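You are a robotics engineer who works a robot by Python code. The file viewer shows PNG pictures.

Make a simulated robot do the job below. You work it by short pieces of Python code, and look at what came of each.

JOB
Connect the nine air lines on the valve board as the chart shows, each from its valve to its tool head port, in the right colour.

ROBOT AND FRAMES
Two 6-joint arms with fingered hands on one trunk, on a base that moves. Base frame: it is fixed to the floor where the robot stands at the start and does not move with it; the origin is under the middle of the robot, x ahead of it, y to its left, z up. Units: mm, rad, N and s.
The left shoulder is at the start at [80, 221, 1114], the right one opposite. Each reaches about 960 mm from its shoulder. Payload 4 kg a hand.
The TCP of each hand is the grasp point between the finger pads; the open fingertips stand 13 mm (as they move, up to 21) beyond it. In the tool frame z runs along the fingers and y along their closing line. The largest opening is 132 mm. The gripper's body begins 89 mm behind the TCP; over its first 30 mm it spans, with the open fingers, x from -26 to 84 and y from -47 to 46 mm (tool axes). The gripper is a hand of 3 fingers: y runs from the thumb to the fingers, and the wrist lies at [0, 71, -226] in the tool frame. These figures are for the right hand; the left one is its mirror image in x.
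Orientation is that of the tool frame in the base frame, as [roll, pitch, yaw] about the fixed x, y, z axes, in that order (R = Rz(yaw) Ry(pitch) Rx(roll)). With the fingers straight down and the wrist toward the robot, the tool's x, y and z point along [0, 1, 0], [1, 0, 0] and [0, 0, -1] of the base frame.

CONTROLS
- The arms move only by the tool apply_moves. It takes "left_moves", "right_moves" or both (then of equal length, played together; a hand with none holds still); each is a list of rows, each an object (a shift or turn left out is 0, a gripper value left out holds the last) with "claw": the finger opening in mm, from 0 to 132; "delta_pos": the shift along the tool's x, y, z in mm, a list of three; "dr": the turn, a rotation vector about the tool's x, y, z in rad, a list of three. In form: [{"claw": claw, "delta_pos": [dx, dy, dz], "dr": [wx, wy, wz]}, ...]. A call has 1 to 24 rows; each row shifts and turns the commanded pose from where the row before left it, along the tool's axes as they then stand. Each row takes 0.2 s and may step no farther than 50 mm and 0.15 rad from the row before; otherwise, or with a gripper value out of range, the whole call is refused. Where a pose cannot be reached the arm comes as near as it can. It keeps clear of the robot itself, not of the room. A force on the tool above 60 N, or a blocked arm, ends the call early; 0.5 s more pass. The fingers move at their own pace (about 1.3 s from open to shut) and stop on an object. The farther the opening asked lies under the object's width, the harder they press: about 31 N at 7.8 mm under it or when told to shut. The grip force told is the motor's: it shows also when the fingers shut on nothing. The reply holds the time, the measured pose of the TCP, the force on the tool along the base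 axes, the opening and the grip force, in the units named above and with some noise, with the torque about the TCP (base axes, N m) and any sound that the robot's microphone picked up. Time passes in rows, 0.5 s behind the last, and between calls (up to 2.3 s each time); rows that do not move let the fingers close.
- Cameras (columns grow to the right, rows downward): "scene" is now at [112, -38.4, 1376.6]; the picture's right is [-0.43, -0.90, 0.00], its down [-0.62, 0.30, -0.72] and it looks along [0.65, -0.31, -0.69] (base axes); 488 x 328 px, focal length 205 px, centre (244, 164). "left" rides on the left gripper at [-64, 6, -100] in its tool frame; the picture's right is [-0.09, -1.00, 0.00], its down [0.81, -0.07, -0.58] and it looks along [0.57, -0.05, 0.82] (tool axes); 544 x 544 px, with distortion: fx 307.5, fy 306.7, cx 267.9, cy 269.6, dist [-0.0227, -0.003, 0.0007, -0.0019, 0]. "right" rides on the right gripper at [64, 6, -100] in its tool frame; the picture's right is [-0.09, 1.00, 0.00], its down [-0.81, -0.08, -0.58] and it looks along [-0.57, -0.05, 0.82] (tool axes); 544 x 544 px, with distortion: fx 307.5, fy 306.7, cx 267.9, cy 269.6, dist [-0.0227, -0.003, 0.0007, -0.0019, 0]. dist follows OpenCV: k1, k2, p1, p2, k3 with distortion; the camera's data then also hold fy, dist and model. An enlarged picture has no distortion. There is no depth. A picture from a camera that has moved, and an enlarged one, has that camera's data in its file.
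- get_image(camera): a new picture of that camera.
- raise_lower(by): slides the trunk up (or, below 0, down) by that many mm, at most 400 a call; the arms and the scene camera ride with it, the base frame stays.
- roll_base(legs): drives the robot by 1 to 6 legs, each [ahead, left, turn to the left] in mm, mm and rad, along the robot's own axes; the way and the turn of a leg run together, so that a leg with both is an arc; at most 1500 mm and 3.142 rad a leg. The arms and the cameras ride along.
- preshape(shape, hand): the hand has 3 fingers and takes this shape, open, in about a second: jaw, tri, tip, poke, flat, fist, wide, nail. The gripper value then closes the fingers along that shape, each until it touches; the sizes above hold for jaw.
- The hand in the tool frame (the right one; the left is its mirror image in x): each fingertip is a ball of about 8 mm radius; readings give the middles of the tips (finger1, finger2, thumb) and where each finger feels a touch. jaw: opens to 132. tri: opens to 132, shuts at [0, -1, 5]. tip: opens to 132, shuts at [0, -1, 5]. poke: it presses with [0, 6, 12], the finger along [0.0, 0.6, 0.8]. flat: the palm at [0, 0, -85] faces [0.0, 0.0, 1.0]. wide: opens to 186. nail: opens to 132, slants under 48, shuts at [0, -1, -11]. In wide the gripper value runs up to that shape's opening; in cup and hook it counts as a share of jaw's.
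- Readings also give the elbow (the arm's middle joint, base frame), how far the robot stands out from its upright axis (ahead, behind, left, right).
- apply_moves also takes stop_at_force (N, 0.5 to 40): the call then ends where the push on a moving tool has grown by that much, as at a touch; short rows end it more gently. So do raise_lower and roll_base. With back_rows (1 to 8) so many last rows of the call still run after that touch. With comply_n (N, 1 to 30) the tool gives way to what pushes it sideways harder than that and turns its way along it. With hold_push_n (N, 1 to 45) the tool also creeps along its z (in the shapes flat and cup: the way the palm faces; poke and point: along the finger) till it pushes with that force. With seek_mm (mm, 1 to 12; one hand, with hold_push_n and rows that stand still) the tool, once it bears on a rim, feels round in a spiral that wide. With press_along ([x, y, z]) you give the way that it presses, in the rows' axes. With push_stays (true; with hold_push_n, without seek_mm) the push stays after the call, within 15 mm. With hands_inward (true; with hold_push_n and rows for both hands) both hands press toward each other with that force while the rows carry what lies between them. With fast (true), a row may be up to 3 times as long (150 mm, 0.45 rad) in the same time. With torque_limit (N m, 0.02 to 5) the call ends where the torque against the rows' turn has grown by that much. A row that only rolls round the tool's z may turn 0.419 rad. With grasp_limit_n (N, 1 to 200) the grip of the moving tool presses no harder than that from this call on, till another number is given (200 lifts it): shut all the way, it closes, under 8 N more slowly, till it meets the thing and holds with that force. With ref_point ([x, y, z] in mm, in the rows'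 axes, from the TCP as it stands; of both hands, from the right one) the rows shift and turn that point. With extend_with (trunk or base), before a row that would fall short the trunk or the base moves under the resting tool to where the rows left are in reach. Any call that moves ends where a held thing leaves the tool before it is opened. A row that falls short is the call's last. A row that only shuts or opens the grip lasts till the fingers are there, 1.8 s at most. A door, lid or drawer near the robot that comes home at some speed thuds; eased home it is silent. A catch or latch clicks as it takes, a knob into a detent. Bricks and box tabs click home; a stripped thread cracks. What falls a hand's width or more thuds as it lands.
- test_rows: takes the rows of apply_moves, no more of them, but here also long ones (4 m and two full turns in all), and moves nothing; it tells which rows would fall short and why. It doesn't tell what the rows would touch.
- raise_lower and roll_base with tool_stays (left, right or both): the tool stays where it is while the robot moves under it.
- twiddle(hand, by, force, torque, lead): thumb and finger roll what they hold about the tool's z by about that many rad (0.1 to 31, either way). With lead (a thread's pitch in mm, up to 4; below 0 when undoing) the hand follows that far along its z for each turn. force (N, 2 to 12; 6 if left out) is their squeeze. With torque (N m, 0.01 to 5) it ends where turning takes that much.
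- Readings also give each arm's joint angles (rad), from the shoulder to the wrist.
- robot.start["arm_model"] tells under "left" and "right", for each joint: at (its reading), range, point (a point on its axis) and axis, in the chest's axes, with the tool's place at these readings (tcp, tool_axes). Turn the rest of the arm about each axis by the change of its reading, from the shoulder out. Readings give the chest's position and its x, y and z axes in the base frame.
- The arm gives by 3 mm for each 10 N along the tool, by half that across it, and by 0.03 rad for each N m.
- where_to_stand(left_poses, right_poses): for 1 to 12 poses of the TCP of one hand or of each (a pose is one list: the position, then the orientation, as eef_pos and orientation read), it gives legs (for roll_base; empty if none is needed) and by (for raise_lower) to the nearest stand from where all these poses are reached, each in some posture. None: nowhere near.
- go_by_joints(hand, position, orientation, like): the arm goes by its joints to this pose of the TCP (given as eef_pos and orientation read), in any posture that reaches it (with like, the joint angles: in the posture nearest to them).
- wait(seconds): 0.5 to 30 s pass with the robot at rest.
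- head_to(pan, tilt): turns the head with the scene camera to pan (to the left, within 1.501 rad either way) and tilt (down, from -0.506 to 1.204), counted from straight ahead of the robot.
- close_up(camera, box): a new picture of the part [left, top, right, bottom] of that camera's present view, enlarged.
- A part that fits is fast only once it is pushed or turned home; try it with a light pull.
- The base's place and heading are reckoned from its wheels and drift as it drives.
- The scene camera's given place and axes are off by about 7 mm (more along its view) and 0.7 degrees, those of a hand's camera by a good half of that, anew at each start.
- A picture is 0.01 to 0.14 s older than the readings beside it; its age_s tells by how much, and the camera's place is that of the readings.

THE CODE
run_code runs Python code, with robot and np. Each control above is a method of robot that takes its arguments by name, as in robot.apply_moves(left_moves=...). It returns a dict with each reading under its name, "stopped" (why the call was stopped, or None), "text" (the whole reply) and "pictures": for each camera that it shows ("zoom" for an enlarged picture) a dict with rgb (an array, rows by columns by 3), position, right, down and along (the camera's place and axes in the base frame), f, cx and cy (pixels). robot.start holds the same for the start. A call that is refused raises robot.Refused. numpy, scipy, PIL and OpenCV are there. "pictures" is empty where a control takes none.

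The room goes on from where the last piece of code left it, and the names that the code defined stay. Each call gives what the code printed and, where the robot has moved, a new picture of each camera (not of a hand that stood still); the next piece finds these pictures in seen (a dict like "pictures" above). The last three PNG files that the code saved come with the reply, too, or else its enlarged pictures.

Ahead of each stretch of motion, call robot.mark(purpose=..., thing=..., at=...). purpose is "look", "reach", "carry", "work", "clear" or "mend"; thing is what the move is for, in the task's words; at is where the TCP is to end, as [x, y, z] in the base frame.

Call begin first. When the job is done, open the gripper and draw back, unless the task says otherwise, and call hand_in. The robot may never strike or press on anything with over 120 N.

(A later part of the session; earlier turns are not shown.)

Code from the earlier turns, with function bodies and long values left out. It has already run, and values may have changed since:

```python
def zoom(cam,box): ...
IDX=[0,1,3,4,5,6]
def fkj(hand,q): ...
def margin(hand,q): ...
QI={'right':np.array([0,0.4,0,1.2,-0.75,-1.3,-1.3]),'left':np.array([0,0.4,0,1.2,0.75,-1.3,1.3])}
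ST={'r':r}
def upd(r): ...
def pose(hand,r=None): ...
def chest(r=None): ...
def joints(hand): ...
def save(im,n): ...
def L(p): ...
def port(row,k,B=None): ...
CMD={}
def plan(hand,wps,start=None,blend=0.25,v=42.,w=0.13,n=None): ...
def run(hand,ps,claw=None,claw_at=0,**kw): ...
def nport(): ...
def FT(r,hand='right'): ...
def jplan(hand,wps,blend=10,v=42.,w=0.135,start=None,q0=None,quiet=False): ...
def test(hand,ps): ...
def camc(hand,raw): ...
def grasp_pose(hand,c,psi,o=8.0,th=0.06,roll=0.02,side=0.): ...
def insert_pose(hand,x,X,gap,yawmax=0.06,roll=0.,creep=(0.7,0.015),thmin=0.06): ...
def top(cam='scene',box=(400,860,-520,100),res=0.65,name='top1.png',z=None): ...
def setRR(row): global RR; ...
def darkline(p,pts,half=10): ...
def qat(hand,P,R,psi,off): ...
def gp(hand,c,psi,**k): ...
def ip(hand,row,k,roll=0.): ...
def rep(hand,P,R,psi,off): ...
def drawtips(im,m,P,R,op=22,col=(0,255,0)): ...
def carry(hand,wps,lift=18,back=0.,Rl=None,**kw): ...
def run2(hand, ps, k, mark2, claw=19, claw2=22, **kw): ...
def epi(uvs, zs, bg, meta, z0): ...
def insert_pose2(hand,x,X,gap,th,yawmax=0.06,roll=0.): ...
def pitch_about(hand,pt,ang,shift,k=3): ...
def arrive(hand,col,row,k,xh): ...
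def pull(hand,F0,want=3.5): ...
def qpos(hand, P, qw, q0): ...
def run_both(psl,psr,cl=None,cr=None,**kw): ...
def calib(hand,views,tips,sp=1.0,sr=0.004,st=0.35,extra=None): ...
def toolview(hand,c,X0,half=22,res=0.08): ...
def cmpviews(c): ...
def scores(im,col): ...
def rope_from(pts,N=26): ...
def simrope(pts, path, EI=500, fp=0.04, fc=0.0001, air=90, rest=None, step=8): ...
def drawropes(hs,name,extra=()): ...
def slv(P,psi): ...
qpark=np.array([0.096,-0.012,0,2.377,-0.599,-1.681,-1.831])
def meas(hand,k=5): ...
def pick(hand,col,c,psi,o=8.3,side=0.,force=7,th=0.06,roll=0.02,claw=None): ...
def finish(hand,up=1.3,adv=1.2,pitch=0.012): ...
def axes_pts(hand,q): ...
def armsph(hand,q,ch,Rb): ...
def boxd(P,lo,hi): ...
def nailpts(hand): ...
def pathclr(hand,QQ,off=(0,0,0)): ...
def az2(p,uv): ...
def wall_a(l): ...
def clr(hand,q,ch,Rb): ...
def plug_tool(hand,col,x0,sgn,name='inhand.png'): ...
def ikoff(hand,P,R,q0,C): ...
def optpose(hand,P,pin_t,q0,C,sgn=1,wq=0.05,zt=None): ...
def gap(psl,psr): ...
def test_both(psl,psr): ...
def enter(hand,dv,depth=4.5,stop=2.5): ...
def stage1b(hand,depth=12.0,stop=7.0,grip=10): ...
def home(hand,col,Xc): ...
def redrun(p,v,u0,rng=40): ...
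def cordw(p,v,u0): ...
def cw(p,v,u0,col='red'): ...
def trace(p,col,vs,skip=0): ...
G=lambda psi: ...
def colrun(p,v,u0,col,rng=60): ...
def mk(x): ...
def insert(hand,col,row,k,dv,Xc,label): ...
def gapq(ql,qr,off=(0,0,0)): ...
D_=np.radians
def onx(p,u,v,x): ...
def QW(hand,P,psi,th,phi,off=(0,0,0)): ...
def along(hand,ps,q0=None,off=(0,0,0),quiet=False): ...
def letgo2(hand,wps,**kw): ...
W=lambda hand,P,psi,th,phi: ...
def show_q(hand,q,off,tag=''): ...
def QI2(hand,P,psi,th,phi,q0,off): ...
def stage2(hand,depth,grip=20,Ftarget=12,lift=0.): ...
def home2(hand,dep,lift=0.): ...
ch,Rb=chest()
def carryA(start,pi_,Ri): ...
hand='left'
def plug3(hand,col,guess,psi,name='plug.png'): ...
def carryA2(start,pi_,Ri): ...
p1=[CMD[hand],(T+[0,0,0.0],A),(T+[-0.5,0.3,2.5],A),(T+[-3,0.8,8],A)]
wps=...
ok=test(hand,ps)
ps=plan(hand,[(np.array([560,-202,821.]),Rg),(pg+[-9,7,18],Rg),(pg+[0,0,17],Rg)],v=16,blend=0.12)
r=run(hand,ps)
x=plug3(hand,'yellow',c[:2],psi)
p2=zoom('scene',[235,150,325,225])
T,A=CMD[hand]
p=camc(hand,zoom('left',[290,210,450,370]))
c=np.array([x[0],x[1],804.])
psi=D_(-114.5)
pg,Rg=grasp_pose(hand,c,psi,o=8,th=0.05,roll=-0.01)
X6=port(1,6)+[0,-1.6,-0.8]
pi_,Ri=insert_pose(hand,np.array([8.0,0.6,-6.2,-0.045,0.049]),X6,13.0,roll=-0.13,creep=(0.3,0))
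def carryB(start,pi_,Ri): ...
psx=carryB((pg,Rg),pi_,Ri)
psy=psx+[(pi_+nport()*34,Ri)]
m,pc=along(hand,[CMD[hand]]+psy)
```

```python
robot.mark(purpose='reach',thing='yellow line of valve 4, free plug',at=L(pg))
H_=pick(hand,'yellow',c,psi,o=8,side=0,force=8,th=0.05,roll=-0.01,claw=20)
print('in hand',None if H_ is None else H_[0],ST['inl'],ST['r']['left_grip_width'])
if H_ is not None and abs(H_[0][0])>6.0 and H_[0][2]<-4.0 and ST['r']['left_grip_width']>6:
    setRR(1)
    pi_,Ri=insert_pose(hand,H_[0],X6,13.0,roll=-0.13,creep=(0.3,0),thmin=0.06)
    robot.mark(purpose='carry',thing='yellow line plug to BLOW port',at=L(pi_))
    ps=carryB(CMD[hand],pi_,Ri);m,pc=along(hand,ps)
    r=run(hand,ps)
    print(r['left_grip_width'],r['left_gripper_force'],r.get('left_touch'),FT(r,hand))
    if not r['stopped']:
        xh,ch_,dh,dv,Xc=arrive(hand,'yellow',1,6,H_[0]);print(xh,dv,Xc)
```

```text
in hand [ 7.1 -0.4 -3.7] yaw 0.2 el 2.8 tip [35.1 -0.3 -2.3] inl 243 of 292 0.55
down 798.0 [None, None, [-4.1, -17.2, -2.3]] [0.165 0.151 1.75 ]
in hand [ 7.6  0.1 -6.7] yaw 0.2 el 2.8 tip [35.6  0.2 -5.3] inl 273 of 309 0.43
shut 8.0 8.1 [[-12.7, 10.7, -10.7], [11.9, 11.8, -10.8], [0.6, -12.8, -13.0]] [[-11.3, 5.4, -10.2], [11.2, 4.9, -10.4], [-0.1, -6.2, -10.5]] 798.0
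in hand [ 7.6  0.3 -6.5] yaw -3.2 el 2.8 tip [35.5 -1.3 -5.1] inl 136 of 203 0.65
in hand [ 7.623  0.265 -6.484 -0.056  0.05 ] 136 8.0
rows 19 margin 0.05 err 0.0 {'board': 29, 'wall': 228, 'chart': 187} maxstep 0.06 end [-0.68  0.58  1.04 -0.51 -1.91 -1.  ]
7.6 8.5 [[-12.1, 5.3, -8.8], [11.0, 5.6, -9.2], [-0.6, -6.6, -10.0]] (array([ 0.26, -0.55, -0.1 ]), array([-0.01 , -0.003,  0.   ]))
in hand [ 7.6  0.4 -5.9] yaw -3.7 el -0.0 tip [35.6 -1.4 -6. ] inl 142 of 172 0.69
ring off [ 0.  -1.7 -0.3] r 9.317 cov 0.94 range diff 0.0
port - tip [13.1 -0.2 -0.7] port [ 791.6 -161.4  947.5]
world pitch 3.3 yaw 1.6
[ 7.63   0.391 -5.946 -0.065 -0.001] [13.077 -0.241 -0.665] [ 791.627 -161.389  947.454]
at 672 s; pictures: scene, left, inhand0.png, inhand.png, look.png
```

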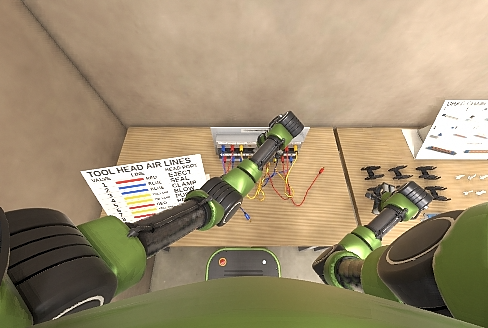

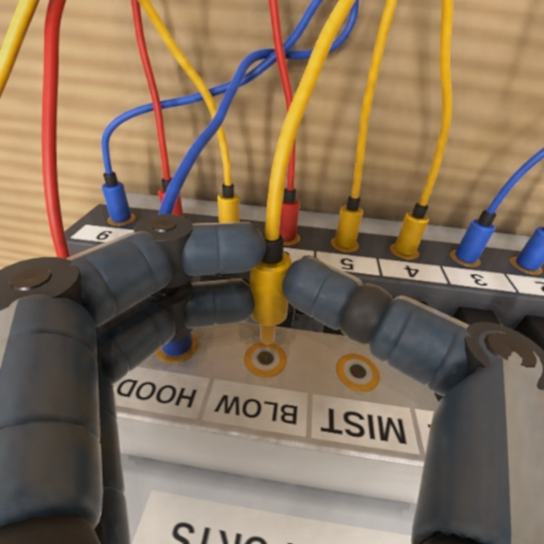

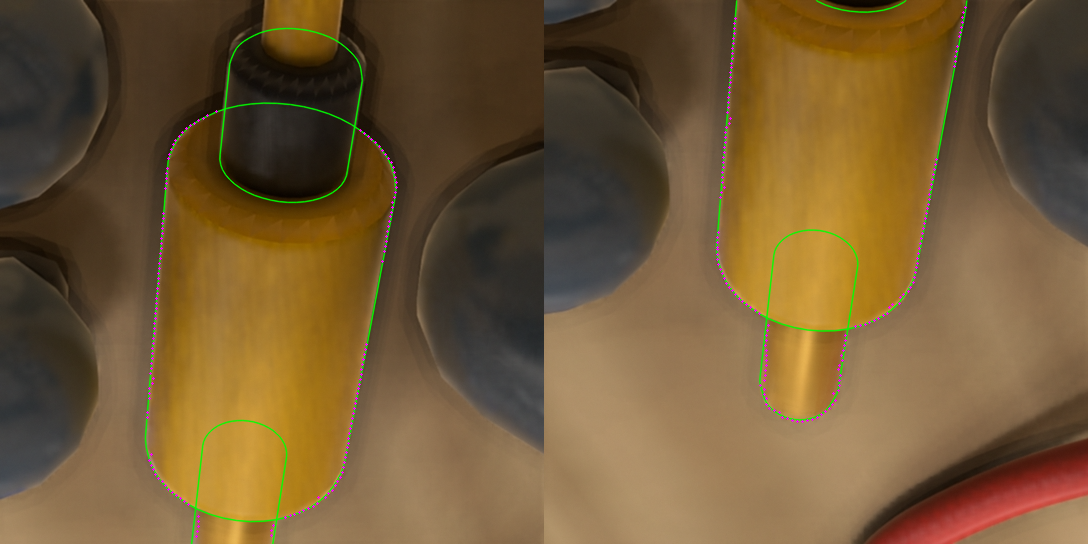

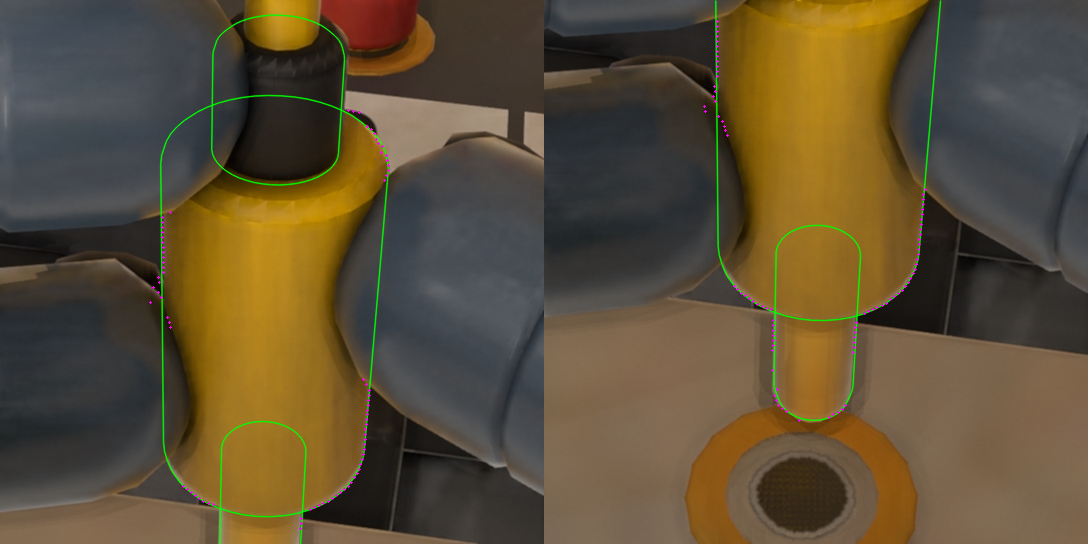

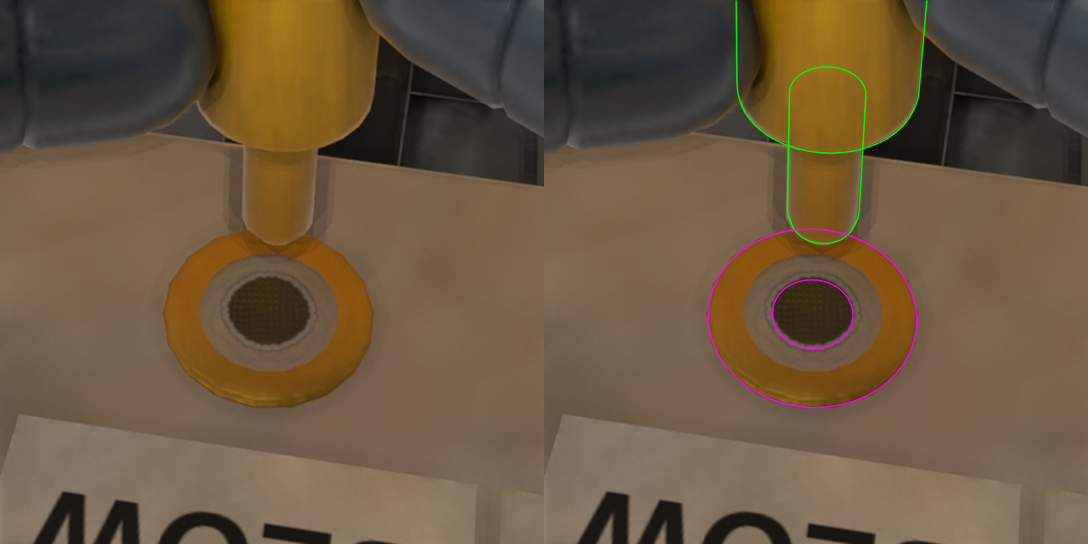

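```python
ok=insert(hand,'yellow',1,6,dv+[0,0,0.1],Xc,'yellow line plug into BLOW port');print(ok)
```

```text
enter: stopped in row 9 (left hand): the force on the tool changed by as much F (array([-0.727,  0.729,  0.3  ]), array([-0.054,  0.006,  0.   ])) grip 7.5 [[-11.1, 4.9, -10.1], [11.1, 5.6, -9.8], [-0.2, -5.8, -10.2]] depth 2.3
in: stopped in row 6 (left hand): the force on the tool changed by as much F (array([-3.846,  0.362,  2.1  ]), array([-0.122, -0.045, -0.01 ])) grip 7.4 10.1 [[-11.2, 4.6, -8.7], [11.3, 6.0, -10.7], [0.2, -5.5, -11.6]] depth by arm 8.0
ring (array([ 791. , -161.8,  946.4]), 0.61) depth 8.3 yaw,pitch [0.4 1.2] [-0.1  0.3] inl 36 48
home: ['heard: snap'] None F (array([-14.363,   0.314,  -0.05 ]), array([-0.058, -0.089, -0.07 ])) grip 7.0 19.7 [[-8.6, 5.0, -6.7], [10.9, 6.9, -9.7], [-0.1, -6.1, -11.0]] [ 770.858 -162.689  941.65 ]
pull [3.707 0.014 1.75 ] grip 14.2 7.0 cmd [ 766.205 -162.546  939.625] meas [ 769.735 -163.429  942.1  ] None None
True
at 681 s; pictures: scene, left, inport.png, snap.png
```

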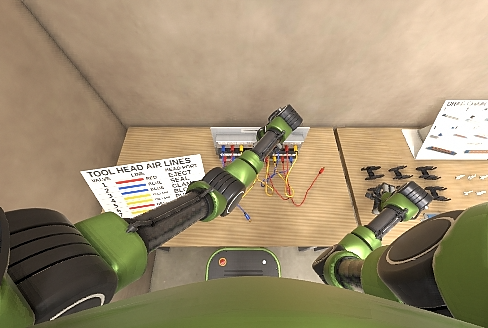

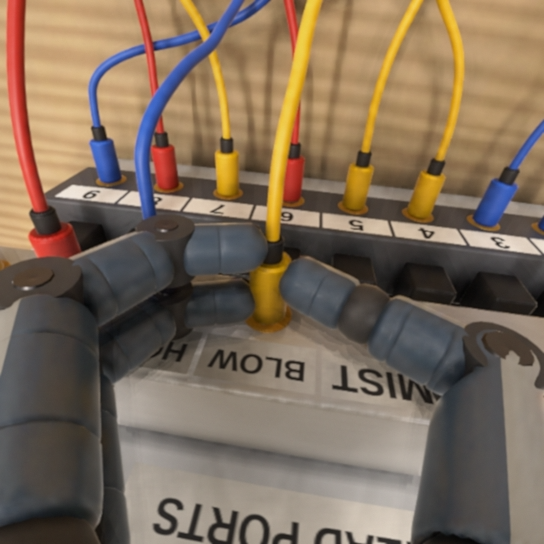

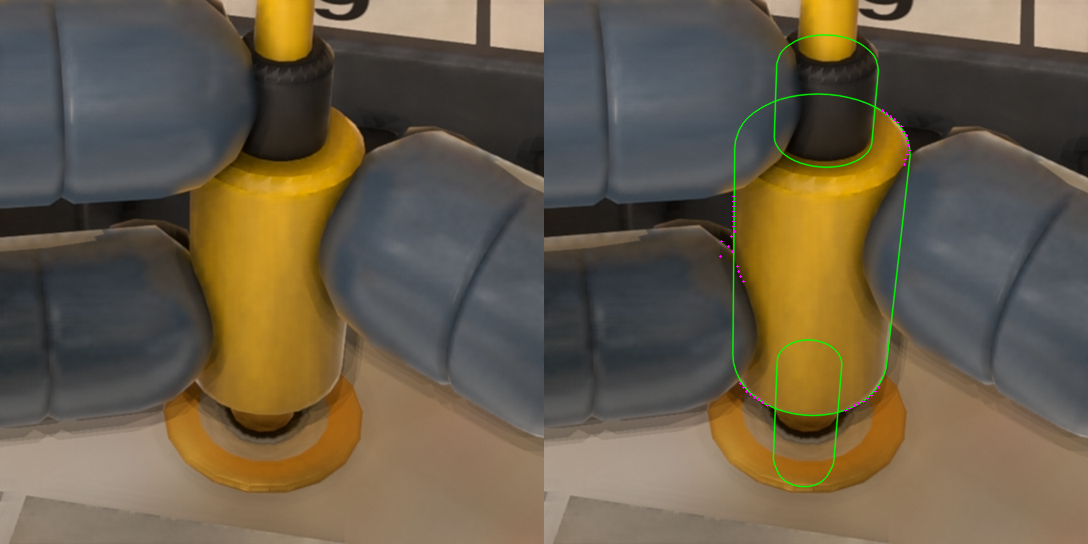

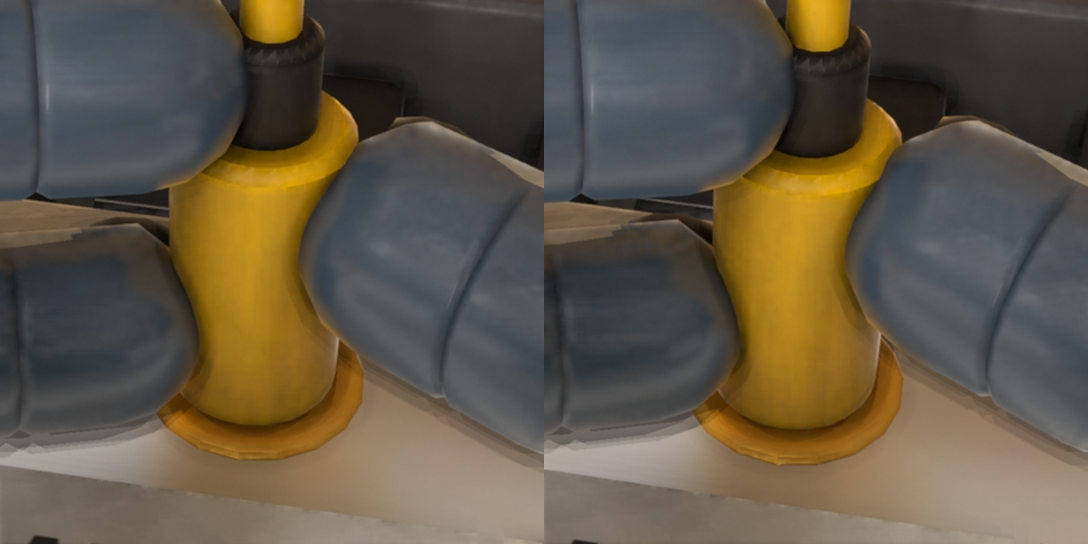

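```python
print('qpark',qpark if 'qpark' in globals() else None, QI, IDX)
print(robot.start['arm_model']['left'])
top(box=(420,860,-520,140),res=0.7)
print(robot.start['left_eef_pos'],robot.start['left_orientation'],robot.start.get('left joints'))
```

```text
qpark [ 0.096 -0.012  0.     2.377 -0.599 -1.681 -1.831] {'right': array([ 0.  ,  0.4 ,  0.  ,  1.2 , -0.75, -1.3 , -1.3 ]), 'left': array([ 0.  ,  0.4 ,  0.  ,  1.2 , -0.75, -1.3 , -1.3 ])} [0, 1, 3, 4, 5, 6]
{'at': [0.57875, -0.39951, 0.0, 2.23315, -0.4941, -1.93033, -0.6079], 'range': [[-1.8675, 1.8675], [-1.15192, 2.16421], [0.0, 0.0], [0.03491, 2.56563], [-2.86234, 2.86234], [-2.00713, 2.00713], [-3.00197, 3.00197]], 'point': [[77.9, 220.9, 103.9], [78.1, 220.9, 0.3], [41.6, 197.0, -103.4], [-14.1, 160.2, -360.1], [82.6, 223.4, -368.2], [270.5, 346.3, -307.4], [246.3, 367.5, -369.6]], 'axis': [[-0.0017, 0.0001, 1.0], [0.547, -0.8372, 0.001], [0.0, 0.0, 0.0], [0.547, -0.8372, 0.001], [-0.808, -0.5282, -0.2612], [0.5855, -0.6696, -0.4569], [0.3465, -0.3028, 0.8878]], 'slides': [False, False, False, False, False, False, False], 'tcp': [279.9, 428.2, -529.0], 'tool_axes': [[-0.062, 0.937, 0.3438], [0.9397, -0.0613, 0.3364], [0.3362, 0.3439, -0.8767]]}
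[281.7, 427.0, 583.0] [2.778, -0.352, 1.636] None
at 681 s; pictures: top1.png
```

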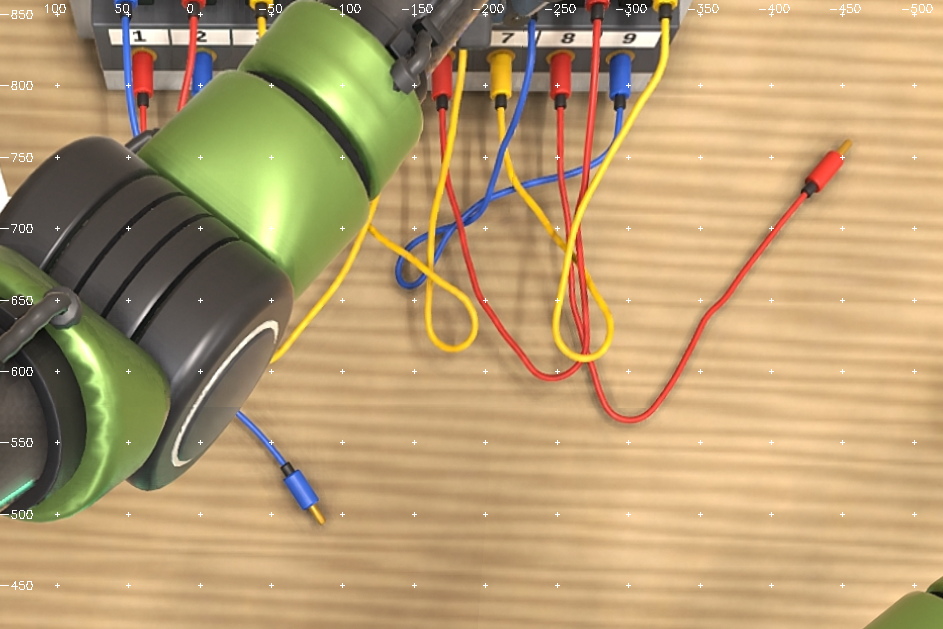

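```python
off=np.array([0,0,45.])
h='right'
cR=np.array([730,-438,804.]);psiR=D_(-38)
pgR,RgR=grasp_pose(h,cR,psiR,o=8,th=0.05,roll=-0.01)
X5t=port(1,5)+[0,-1.0,-0.3]
piR,RiR=insert_pose(h,np.array([-8.0,0.6,-6.2,-0.045,0.049]),X5t,13.0,roll=0.03,creep=(0.3,0));print(pgR,piR)
def carryR(start,pi_,Ri):
    T,A=start;h='right'
    p1=[(T,A),(T+[-0.3,0.3,4],A),(T+[-1.5,1,11],A)]
    return p1+plan(h,[(T+[-8,6,40],A),W(h,(690,-385,935),-32,0.05,0.10),W(h,(685,-310,988),-20,0.08,0.14),W(h,(690,-190,988),-6,0.09,0.10),W(h,(712,-128,962),0,0.07,0.05),(pi_,Ri)],start=p1[-1],v=36,w=0.14,blend=0.35)[1:]
psx=carryR((pgR,RgR),piR,RiR)
q0=QW(h,pgR,-38,0.05,0,off)
for o_ in(0,45):
    m,pc=along(h,psx+[(piR+nport()*32,RiR)],q0=q0,off=(0,0,o_));print([round(margin(h,q),2) for q in ST['info']['QQ'][1::2]])
print([p[0].round() for p in psx])
show_q('left',qpark,off,'park');print(Rb@fkj('left',qpark)[0]+chest()[0]+off)
print('gap',min(gapq(qpark,q,off) for q in ST['info']['QQ'][::3]))
qb=QW(h,(510,-66,800),-152,0.05,0,off);print('gap BA1',gapq(qpark,qb,off));show_q(h,qb,off,'BA1')
```

```text
[ 724.113 -433.109  798.5  ] [ 742.59  -121.608  940.789]
rows 17 margin -0.07 err 0.0 {'board': -2, 'wall': 203, 'chart': 147} maxstep 0.09 end [-0.43  0.41  1.31 -0.67 -1.88 -1.33]
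[np.float64(0.36), np.float64(0.33), np.float64(0.29), np.float64(0.22), np.float64(0.14), np.float64(0.07), np.float64(0.02), np.float64(-0.02), np.float64(-0.05), np.float64(-0.07), np.float64(-0.07), np.float64(-0.07), np.float64(-0.06), np.float64(-0.02), np.float64(0.04), np.float64(0.08), np.float64(0.13)]
rows 17 margin 0.03 err 0.0001 {'board': -2, 'wall': 201, 'chart': 145} maxstep 0.11 end [-0.43  0.42  1.18 -0.65 -1.78 -1.24]
[np.float64(0.51), np.float64(0.48), np.float64(0.43), np.float64(0.34), np.float64(0.25), np.float64(0.18), np.float64(0.13), np.float64(0.09), np.float64(0.06), np.float64(0.04), np.float64(0.03), np.float64(0.03), np.float64(0.04), np.float64(0.08), np.float64(0.14), np.float64(0.18), np.float64(0.23)]
[array([ 724., -433.,  798.]), array([ 724., -433.,  802.]), array([ 723., -432.,  810.]), array([ 719., -429.,  823.]), array([ 713., -421.,  850.]), array([ 704., -408.,  882.]), array([ 696., -392.,  914.]), array([ 690., -371.,  941.]), array([ 687., -343.,  964.]), array([ 686., -311.,  980.]), array([ 687., -276.,  987.]), array([ 688., -241.,  988.]), array([ 691., -205.,  986.]), array([ 698., -171.,  978.]), array([ 713., -141.,  964.]), array([ 732., -127.,  949.]), array([ 743., -122.,  941.])]
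park [ 0.1  -0.01  2.38 -0.6  -1.68 -1.83] m 0.19 elb [ 311.  167. 1152.] wr [ 576.  192. 1369.] {'board': 238, 'wall': 266, 'chart': 111}
[ 699.647  252.804 1176.344]
gap 183
gap BA1 267
BA1 [-0.51 -0.11  1.42  0.71 -1.4   1.45] m 0.61 elb [ 273. -280. 1150.] wr [ 553. -124. 1026.] {'board': 183, 'wall': 407, 'chart': 100}
at 681 s; pictures: none, as the robot has not moved
```

```python
def carryR(start,pi_,Ri):
    T,A=start;h='right'
    p1=[(T,A),(T+[-0.3,0.3,4],A),(T+[-1.5,1,11],A)]
    return p1+plan(h,[(T+[-8,6,40],A),W(h,(692,-385,932),-32,0.07,0.14),W(h,(688,-310,984),-20,0.12,0.2),W(h,(692,-190,984),-6,0.13,0.14),W(h,(714,-128,960),0,0.09,0.06),(pi_,Ri)],start=p1[-1],v=36,w=0.14,blend=0.35)[1:]
psx=carryR((pgR,RgR),piR,RiR)
m,pc=along('right',psx+[(piR+nport()*32,RiR)],q0=q0,off=(0,0,45))
hand='left'
T,A=CMD[hand];T=T+nport()*1.5+[0,0,1.0]
ps=[CMD[hand],(T+[0,0,0.3],A),(T+[0,0.3,2.5],A),(T+[-1,1,8],A),(T+[-5,2.5,18],A),(T+[-10,3.5,24],A)]
m,pc=along(hand,ps)
robot.mark(purpose='clear',thing='yellow line plug in BLOW port',at=L(ps[-1][0]+[0,0,45]))
r=run(hand,ps,claw=18);print(FT(r,hand),r.get('left_touch'))
if not r['stopped']:
    r=upd(robot.raise_lower(by=45));print(r['stopped'],chest()[0],pose('left')[0],pose('right')[0])
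    for h in('left','right'):
        d=pose(h)[0]-CMD[h][0];print(h,d);CMD[h]=(CMD[h][0]+[0,0,45],CMD[h][1])
```

```text
rows 17 margin 0.08 err 0.0001 {'board': -2, 'wall': 201, 'chart': 145} maxstep 0.11 end [-0.43  0.42  1.18 -0.65 -1.78 -1.24]
rows 5 margin 0.06 err 0.0001 {'board': 5, 'wall': 204, 'chart': 193} maxstep 0.03 end [-0.66  0.61  1.08 -0.52 -1.95 -1.05]
(array([ 0.837, -0.386,  0.8  ]), array([ 0.  ,  0.  , -0.03])) None
None [ 198.632  -56.535 1525.3  ] [ 757.518 -157.754 1010.8  ] [ 582.466 -622.232  934.2  ]
left [-0.187  1.277 46.175]
right [-0.908 -1.194 44.4  ]
at 684 s; pictures: scene, right, left
```

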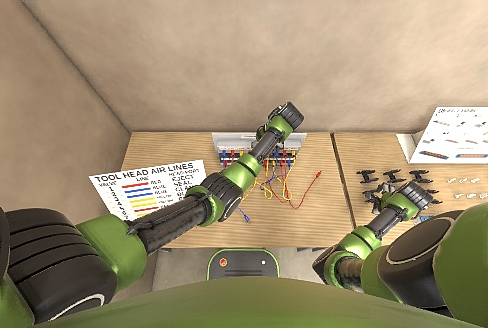

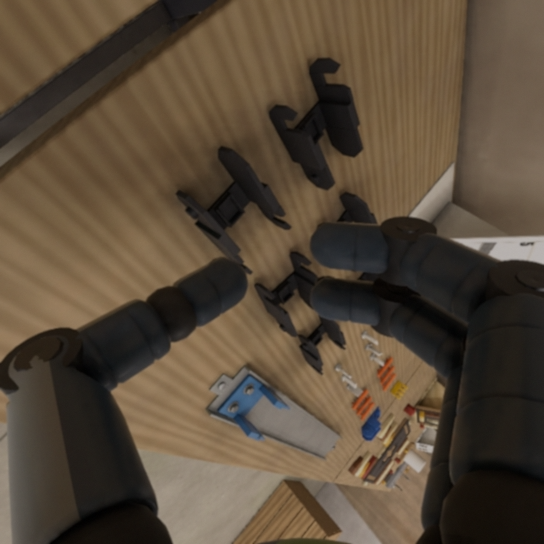

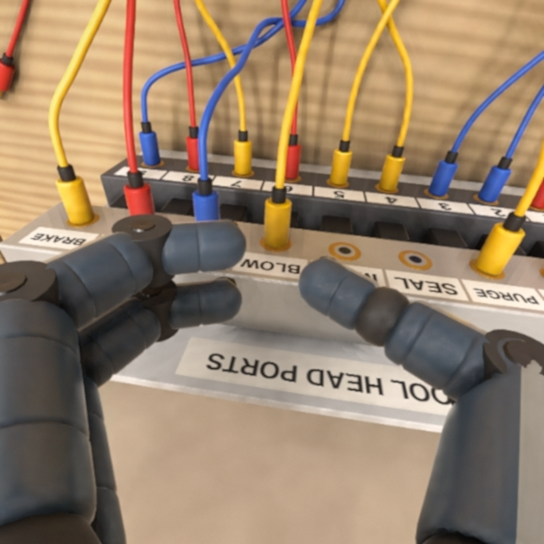

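```python
ql=joints('left')
qv=qpos('left',(715,20,1118),ql[4:]*0.5+qpark[4:]*0.5+np.array([0,0.03,0]),(ql+qpark)/2)
qp=qpos('left',(720,285,1176),qpark[4:],qpark)
psl=jplan('left',[qv,qp],v=44,blend=12);QL=ST['info']['QQ'];print(pathclr('left',QL[::4]));print([p[0].round() for p in psl])
psr=plan('right',[W('right',(665,-520,915),-75,0.05,0.3),(pgR+[-3,0,40],RgR)],v=40,w=0.135,blend=0.4)
m,pc=along('right',psr);print([p[0].round() for p in psr])
print(gap(psl,psr));test_both(psl,psr)
```

```text
rows 14 margin 0.05 err 0.0 arm {'wall': 218, 'board': 108, 'chart': 169, 'table': 279} hand {'table': 199, 'wall': 234, 'chart': 59, 'board': 30} end q [ 0.16  0.06  2.3  -0.6  -1.68 -1.83]
{'board': 39, 'wall': 214, 'chart': 69}
[array([ 758., -159., 1010.]), array([ 756., -153., 1013.]), array([ 752., -133., 1025.]), array([ 744.,  -99., 1046.]), array([ 735.,  -65., 1066.]), array([ 727.,  -32., 1087.]), array([ 719.,    3., 1107.]), array([ 716.,   40., 1122.]), array([ 716.,   79., 1131.]), array([ 717.,  119., 1140.]), array([ 718.,  158., 1148.]), array([ 718.,  198., 1157.]), array([ 719.,  238., 1166.]), array([ 720.,  269., 1173.]), array([ 720.,  285., 1176.])]
rows 13 margin 0.14 err 0.0 {'board': 26, 'wall': 214, 'chart': 406} maxstep 0.05 end [ 0.19  0.36  0.95 -0.64 -1.63 -1.01]
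[array([ 583., -621.,  935.]), array([ 589., -614.,  933.]), array([ 600., -600.,  931.]), array([ 614., -583.,  927.]), array([ 628., -566.,  924.]), array([ 642., -549.,  921.]), array([ 655., -532.,  916.]), array([ 668., -515.,  908.]), array([ 679., -499.,  896.]), array([ 689., -483.,  882.]), array([ 699., -467.,  869.]), array([ 709., -452.,  855.]), array([ 717., -439.,  844.]), array([ 721., -433.,  838.])]
235
every row is in reach
left fingertips at the last pose, as now bent (base frame): [[750.0, 67.0, 1180.0], [770.0, 61.0, 1192.0], [770.0, 98.0, 1187.0]]
right fingertips at the last pose, as now bent (base frame): [[581.0, -593.0, 849.0], [595.0, -613.0, 851.0], [556.0, -626.0, 851.0]]
at 684 s; pictures: scene
```

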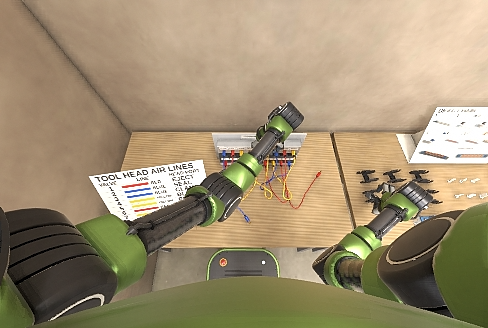

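```python
robot.mark(purpose='reach',thing='red line of valve 8, free plug',at=L(pgR))
r=run_both(psl,psr,cl=30,cr=21)
hand='right'
x=plug3(hand,'red',(730,-438),D_(-38))
top(box=(420,860,-520,140),res=0.7)
```

```text
left err [-0.   2.5  0.5] 0.006
right err [-2.2 -1.   0.5] 0.006
plug [ 738.559 -436.362] -40.0 inl 101 of 112 0.36
3d [ 738.1 -436.1  804.5] [-40.   -0.1] 99 116 0.33
at 687 s; pictures: scene, right, left, plug.png, top1.png
```

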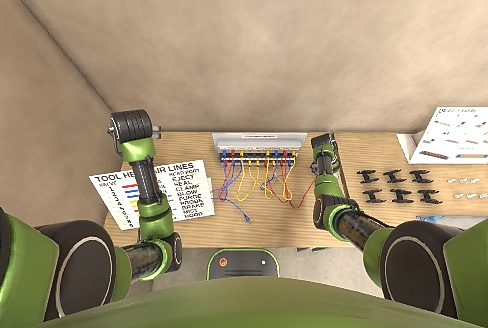

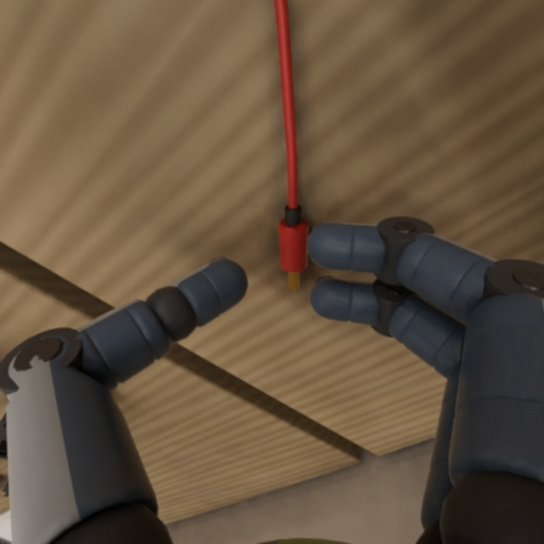

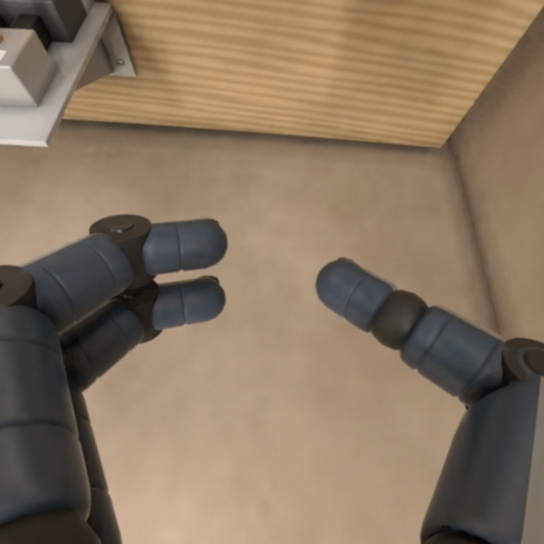

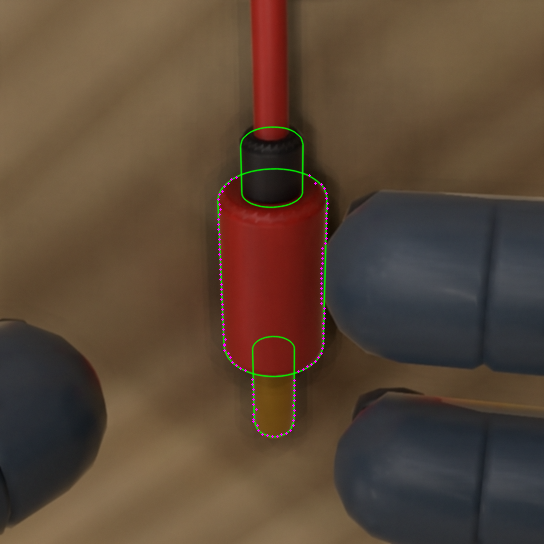

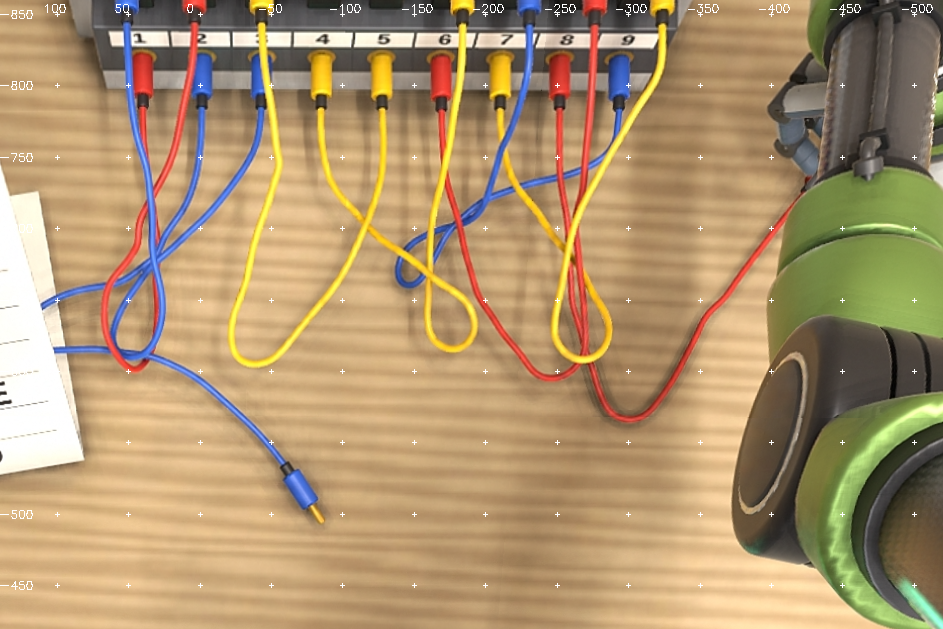

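```python
c=np.array([738.3,-436.2,804.]);psi=D_(-40)
pg,Rg=grasp_pose(hand,c,psi,o=8,th=0.05,roll=-0.01)
psx=carryR((pg,Rg),piR,RiR)
m,pc=along(hand,[CMD[hand]]+psx);ok=test(hand,[CMD[hand]]+psx)
if ok and pc['board']>8 and m>0.04:
    robot.mark(purpose='reach',thing='red line of valve 8, free plug',at=L(pg))
    H_=pick(hand,'red',c,psi,o=8,side=0,force=8,th=0.05,roll=-0.01,claw=20)
    print('in hand',None if H_ is None else H_[0],ST['inl'],ST['r']['right_grip_width'])
    if H_ is not None and abs(H_[0][0])>6.0 and H_[0][2]<-4.5 and ST['r']['right_grip_width']>6:
        setRR(1)
        pi_,Ri=insert_pose(hand,H_[0],X5t,14.0,roll=0.03,creep=(0.3,0),thmin=0.06)
        robot.mark(purpose='carry',thing='red line plug to MIST port',at=L(pi_))
        ps=carryR(CMD[hand],pi_,Ri);m,pc=along(hand,ps)
        r=run(hand,ps)
        print(r['right_grip_width'],r['right_gripper_force'],r.get('right_touch'),FT(r,hand))
        if not r['stopped']:
            xh,ch_,dh,dv,Xc=arrive(hand,'red',1,5,H_[0]);print(xh,dv,Xc)
```

```text
rows 17 margin 0.08 err 0.0 {'board': 14, 'wall': 196, 'chart': 145} maxstep 0.24 end [-0.45  0.32  1.31 -0.65 -1.82 -1.26]
every row is in reach
in hand [-7.5 -0.5 -3.4] yaw 0.1 el 2.8 tip [-35.5  -0.4  -2. ] inl 291 of 298 0.32
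down 797.9 [None, None, [5.3, -16.9, -2.2]] [ 0.129 -0.161  0.52 ]
in hand [-7.  -0.4 -6.6] yaw 0.1 el 2.8 tip [-35.   -0.4  -5.2] inl 305 of 316 0.28
shut 10.0 7.9 [[12.2, 11.6, -10.2], [-11.7, 12.9, -11.1], [0.9, -13.7, -13.5]] [[9.4, 6.5, -8.7], [-11.0, 6.2, -9.9], [0.7, -7.1, -10.8]] 796.5
in hand [-7.9  0.6 -6.4] yaw -2.9 el 2.8 tip [-35.9  -0.8  -5.1] inl 158 of 221 0.86
in hand [-7.924  0.628 -6.437 -0.051  0.049] 158 10.0
rows 16 margin 0.08 err 0.0001 {'board': 14, 'wall': 196, 'chart': 145} maxstep 0.13 end [-0.45  0.32  1.32 -0.65 -1.82 -1.26]
8.3 8.4 [[10.8, 4.9, -9.4], [-10.8, 6.4, -10.0], [-0.3, -5.7, -10.8]] (array([ 0.783, -0.193,  0.2  ]), array([ 0.005, -0.019,  0.01 ]))
in hand [-7.8  0.4 -5.7] yaw -3.4 el 1.8 tip [-35.7  -1.3  -4.8] inl 133 of 166 0.62
ring off [-0.   1.2  0.5] r 9.231 cov 1.0 range diff 1.4
port - tip [14.7  2.9  0.3] port [ 791.8 -118.5  947.8]
world pitch 1.6 yaw -1.1
[-7.79   0.38  -5.731 -0.059  0.032] [14.672  2.855  0.286] [ 791.752 -118.463  947.835]
at 697 s; pictures: scene, right, inhand0.png, inhand.png, look.png
```

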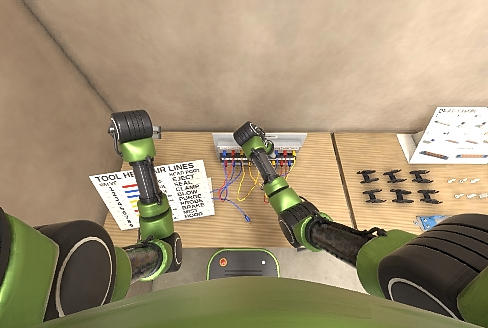

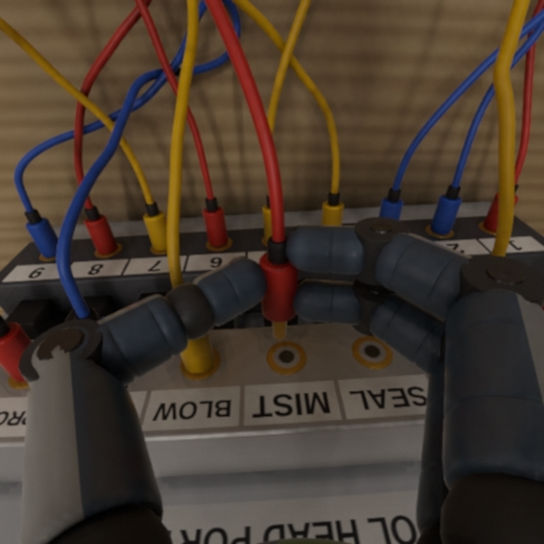

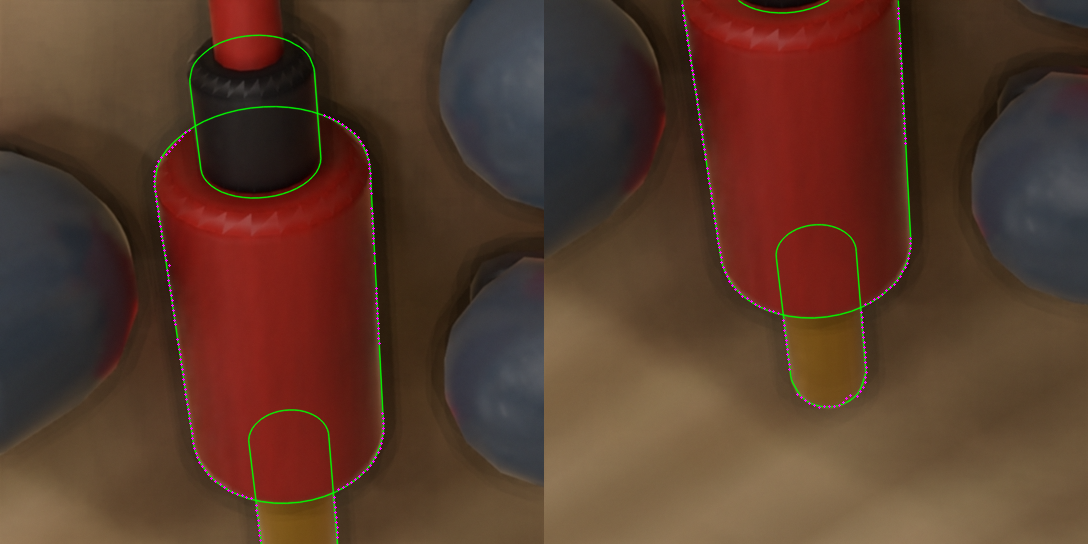

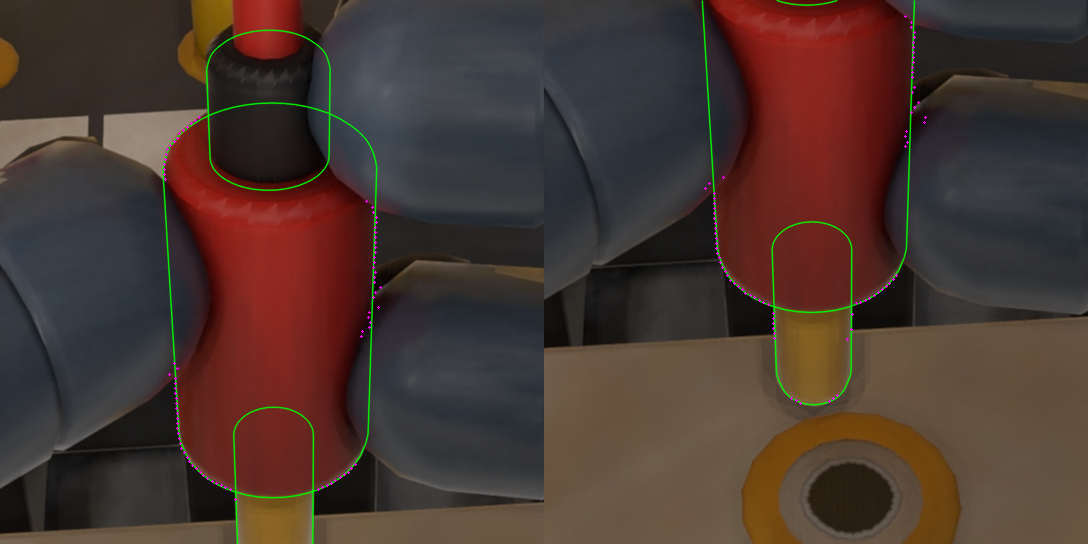

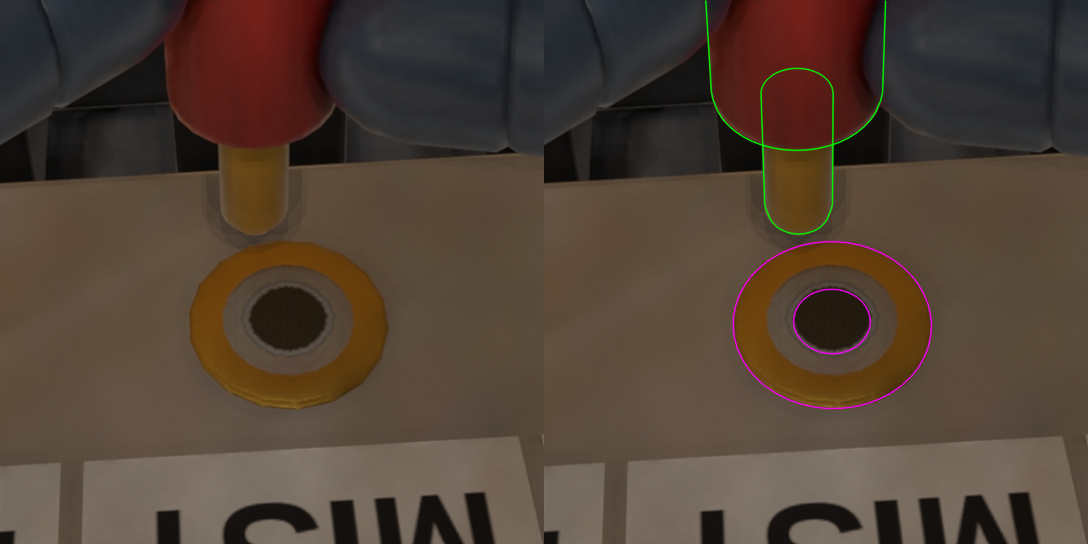

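```python
ok=insert(hand,'red',1,5,dv+[0,0,0.2],Xc,'red line plug into MIST port');print(ok)
```

```text
enter: None F (array([-1.196, -0.548, -0.2  ]), array([-0.004, -0.022, -0.02 ])) grip 8.2 [[11.3, 5.3, -9.6], [-10.9, 6.3, -9.8], [0.1, -5.7, -11.0]] depth 4.5
in: None F (array([-3.819, -0.462,  0.2  ]), array([-0.022, -0.069, -0.03 ])) grip 7.9 10.1 [[11.0, 5.3, -10.1], [-11.3, 5.7, -10.0], [1.1, -6.5, -10.5]] depth by arm 8.2
ring (array([ 792.9, -118.5,  949.5]), 0.69) depth 9.2 yaw,pitch [-1.5  1.5] [ 0.2 -0.3] inl 39 57
home: ['heard: snap'] None F (array([-14.554,  -1.175,  -1.06 ]), array([ 0.009, -0.143,  0.02 ])) grip 7.9 19.9 [[9.3, 5.5, -9.7], [-11.7, 6.6, -9.9], [0.0, -6.2, -12.0]] [ 771.407 -120.995  941.436]
pull [ 3.768 -1.59   0.88 ] grip 14.2 7.8 cmd [ 769.498 -118.65   940.402] meas [ 771.137 -120.822  940.9  ] None None
True
at 704 s; pictures: scene, right, inport.png, snap.png
```

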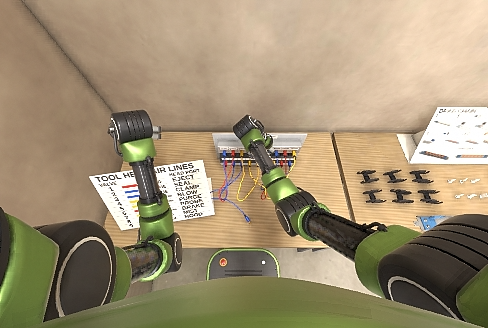

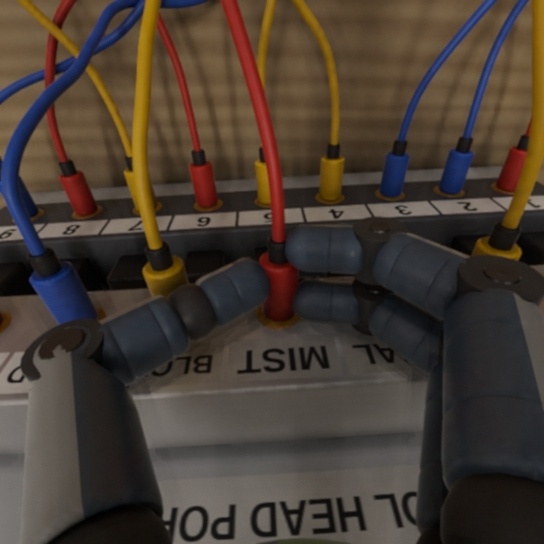

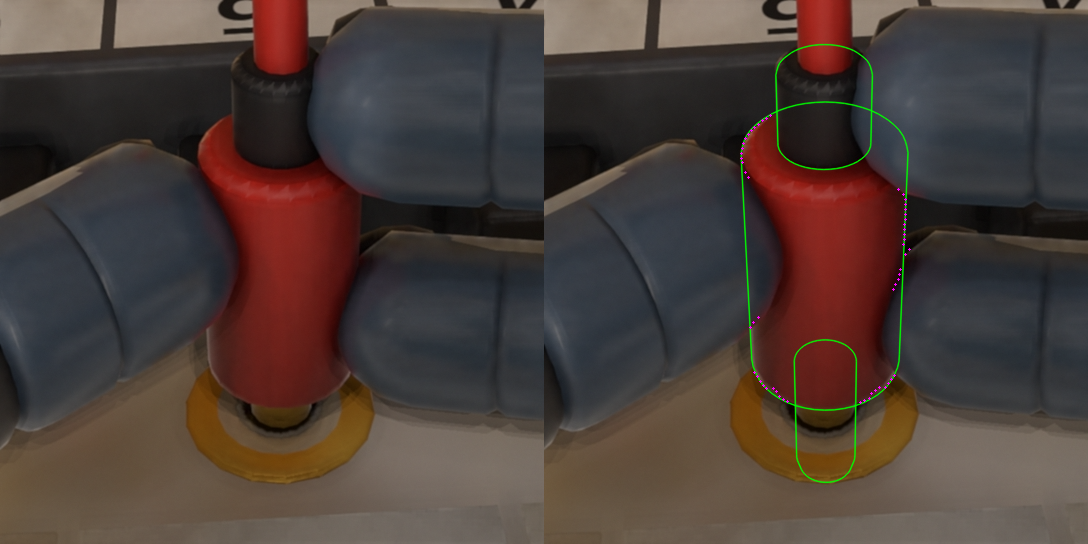

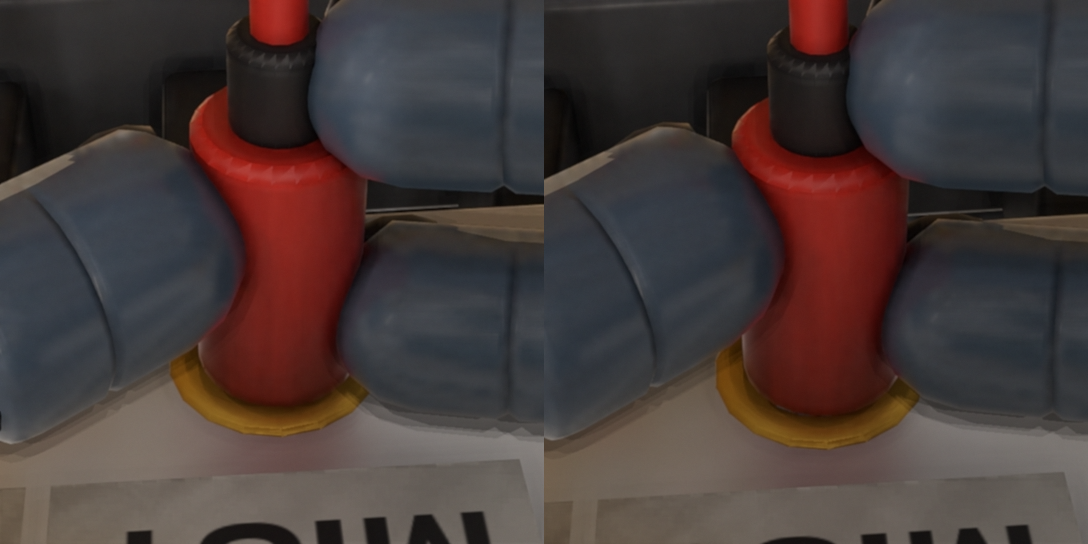

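```python
top(box=(420,860,-400,200),res=0.65)
h='right'
for P,ps_ in(((700,-110,985),-15),((660,-100,975),-35),((620,-95,965),-55),((580,-90,950),-75),((550,-85,925),-95),((530,-80,890),-115),((515,-75,850),-135)):
    s=''
    for th,phi in((0.05,0),(0.05,0.2),(0.05,0.35),(0.05,0.5),(0.2,0.2),(0.2,0.35),(-0.1,0.35)):
        q=QW(h,P,ps_,th,phi);s+=f' ({th},{phi}) {margin(h,q):.2f}'
    print(P,ps_,s)
```

```text
(700, -110, 985) -15  (0.05,0) -0.16 (0.05,0.2) -0.08 (0.05,0.35) -0.00 (0.05,0.5) 0.09 (0.2,0.2) -0.01 (0.2,0.35) 0.07 (-0.1,0.35) -0.07
(660, -100, 975) -35  (0.05,0) -0.34 (0.05,0.2) -0.22 (0.05,0.35) -0.11 (0.05,0.5) 0.02 (0.2,0.2) -0.19 (0.2,0.35) -0.07 (-0.1,0.35) -0.16
(620, -95, 965) -55  (0.05,0) -0.43 (0.05,0.2) -0.30 (0.05,0.35) -0.16 (0.05,0.5) -0.01 (0.2,0.2) -0.29 (0.2,0.35) -0.16 (-0.1,0.35) -0.18
(580, -90, 950) -75  (0.05,0) -0.40 (0.05,0.2) -0.26 (0.05,0.35) -0.12 (0.05,0.5) 0.03 (0.2,0.2) -0.28 (0.2,0.35) -0.16 (-0.1,0.35) -0.10
(550, -85, 925) -95  (0.05,0) -0.24 (0.05,0.2) -0.11 (0.05,0.35) 0.01 (0.05,0.5) 0.15 (0.2,0.2) -0.16 (0.2,0.35) -0.05 (-0.1,0.35) 0.08
(530, -80, 890) -115  (0.05,0) 0.00 (0.05,0.2) 0.12 (0.05,0.35) 0.22 (0.05,0.5) 0.31 (0.2,0.2) 0.05 (0.2,0.35) 0.13 (-0.1,0.35) 0.32
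(515, -75, 850) -135  (0.05,0) 0.29 (0.05,0.2) 0.39 (0.05,0.35) 0.45 (0.05,0.5) 0.50 (0.2,0.2) 0.30 (0.2,0.35) 0.35 (-0.1,0.35) 0.58
at 704 s; pictures: top1.png
```

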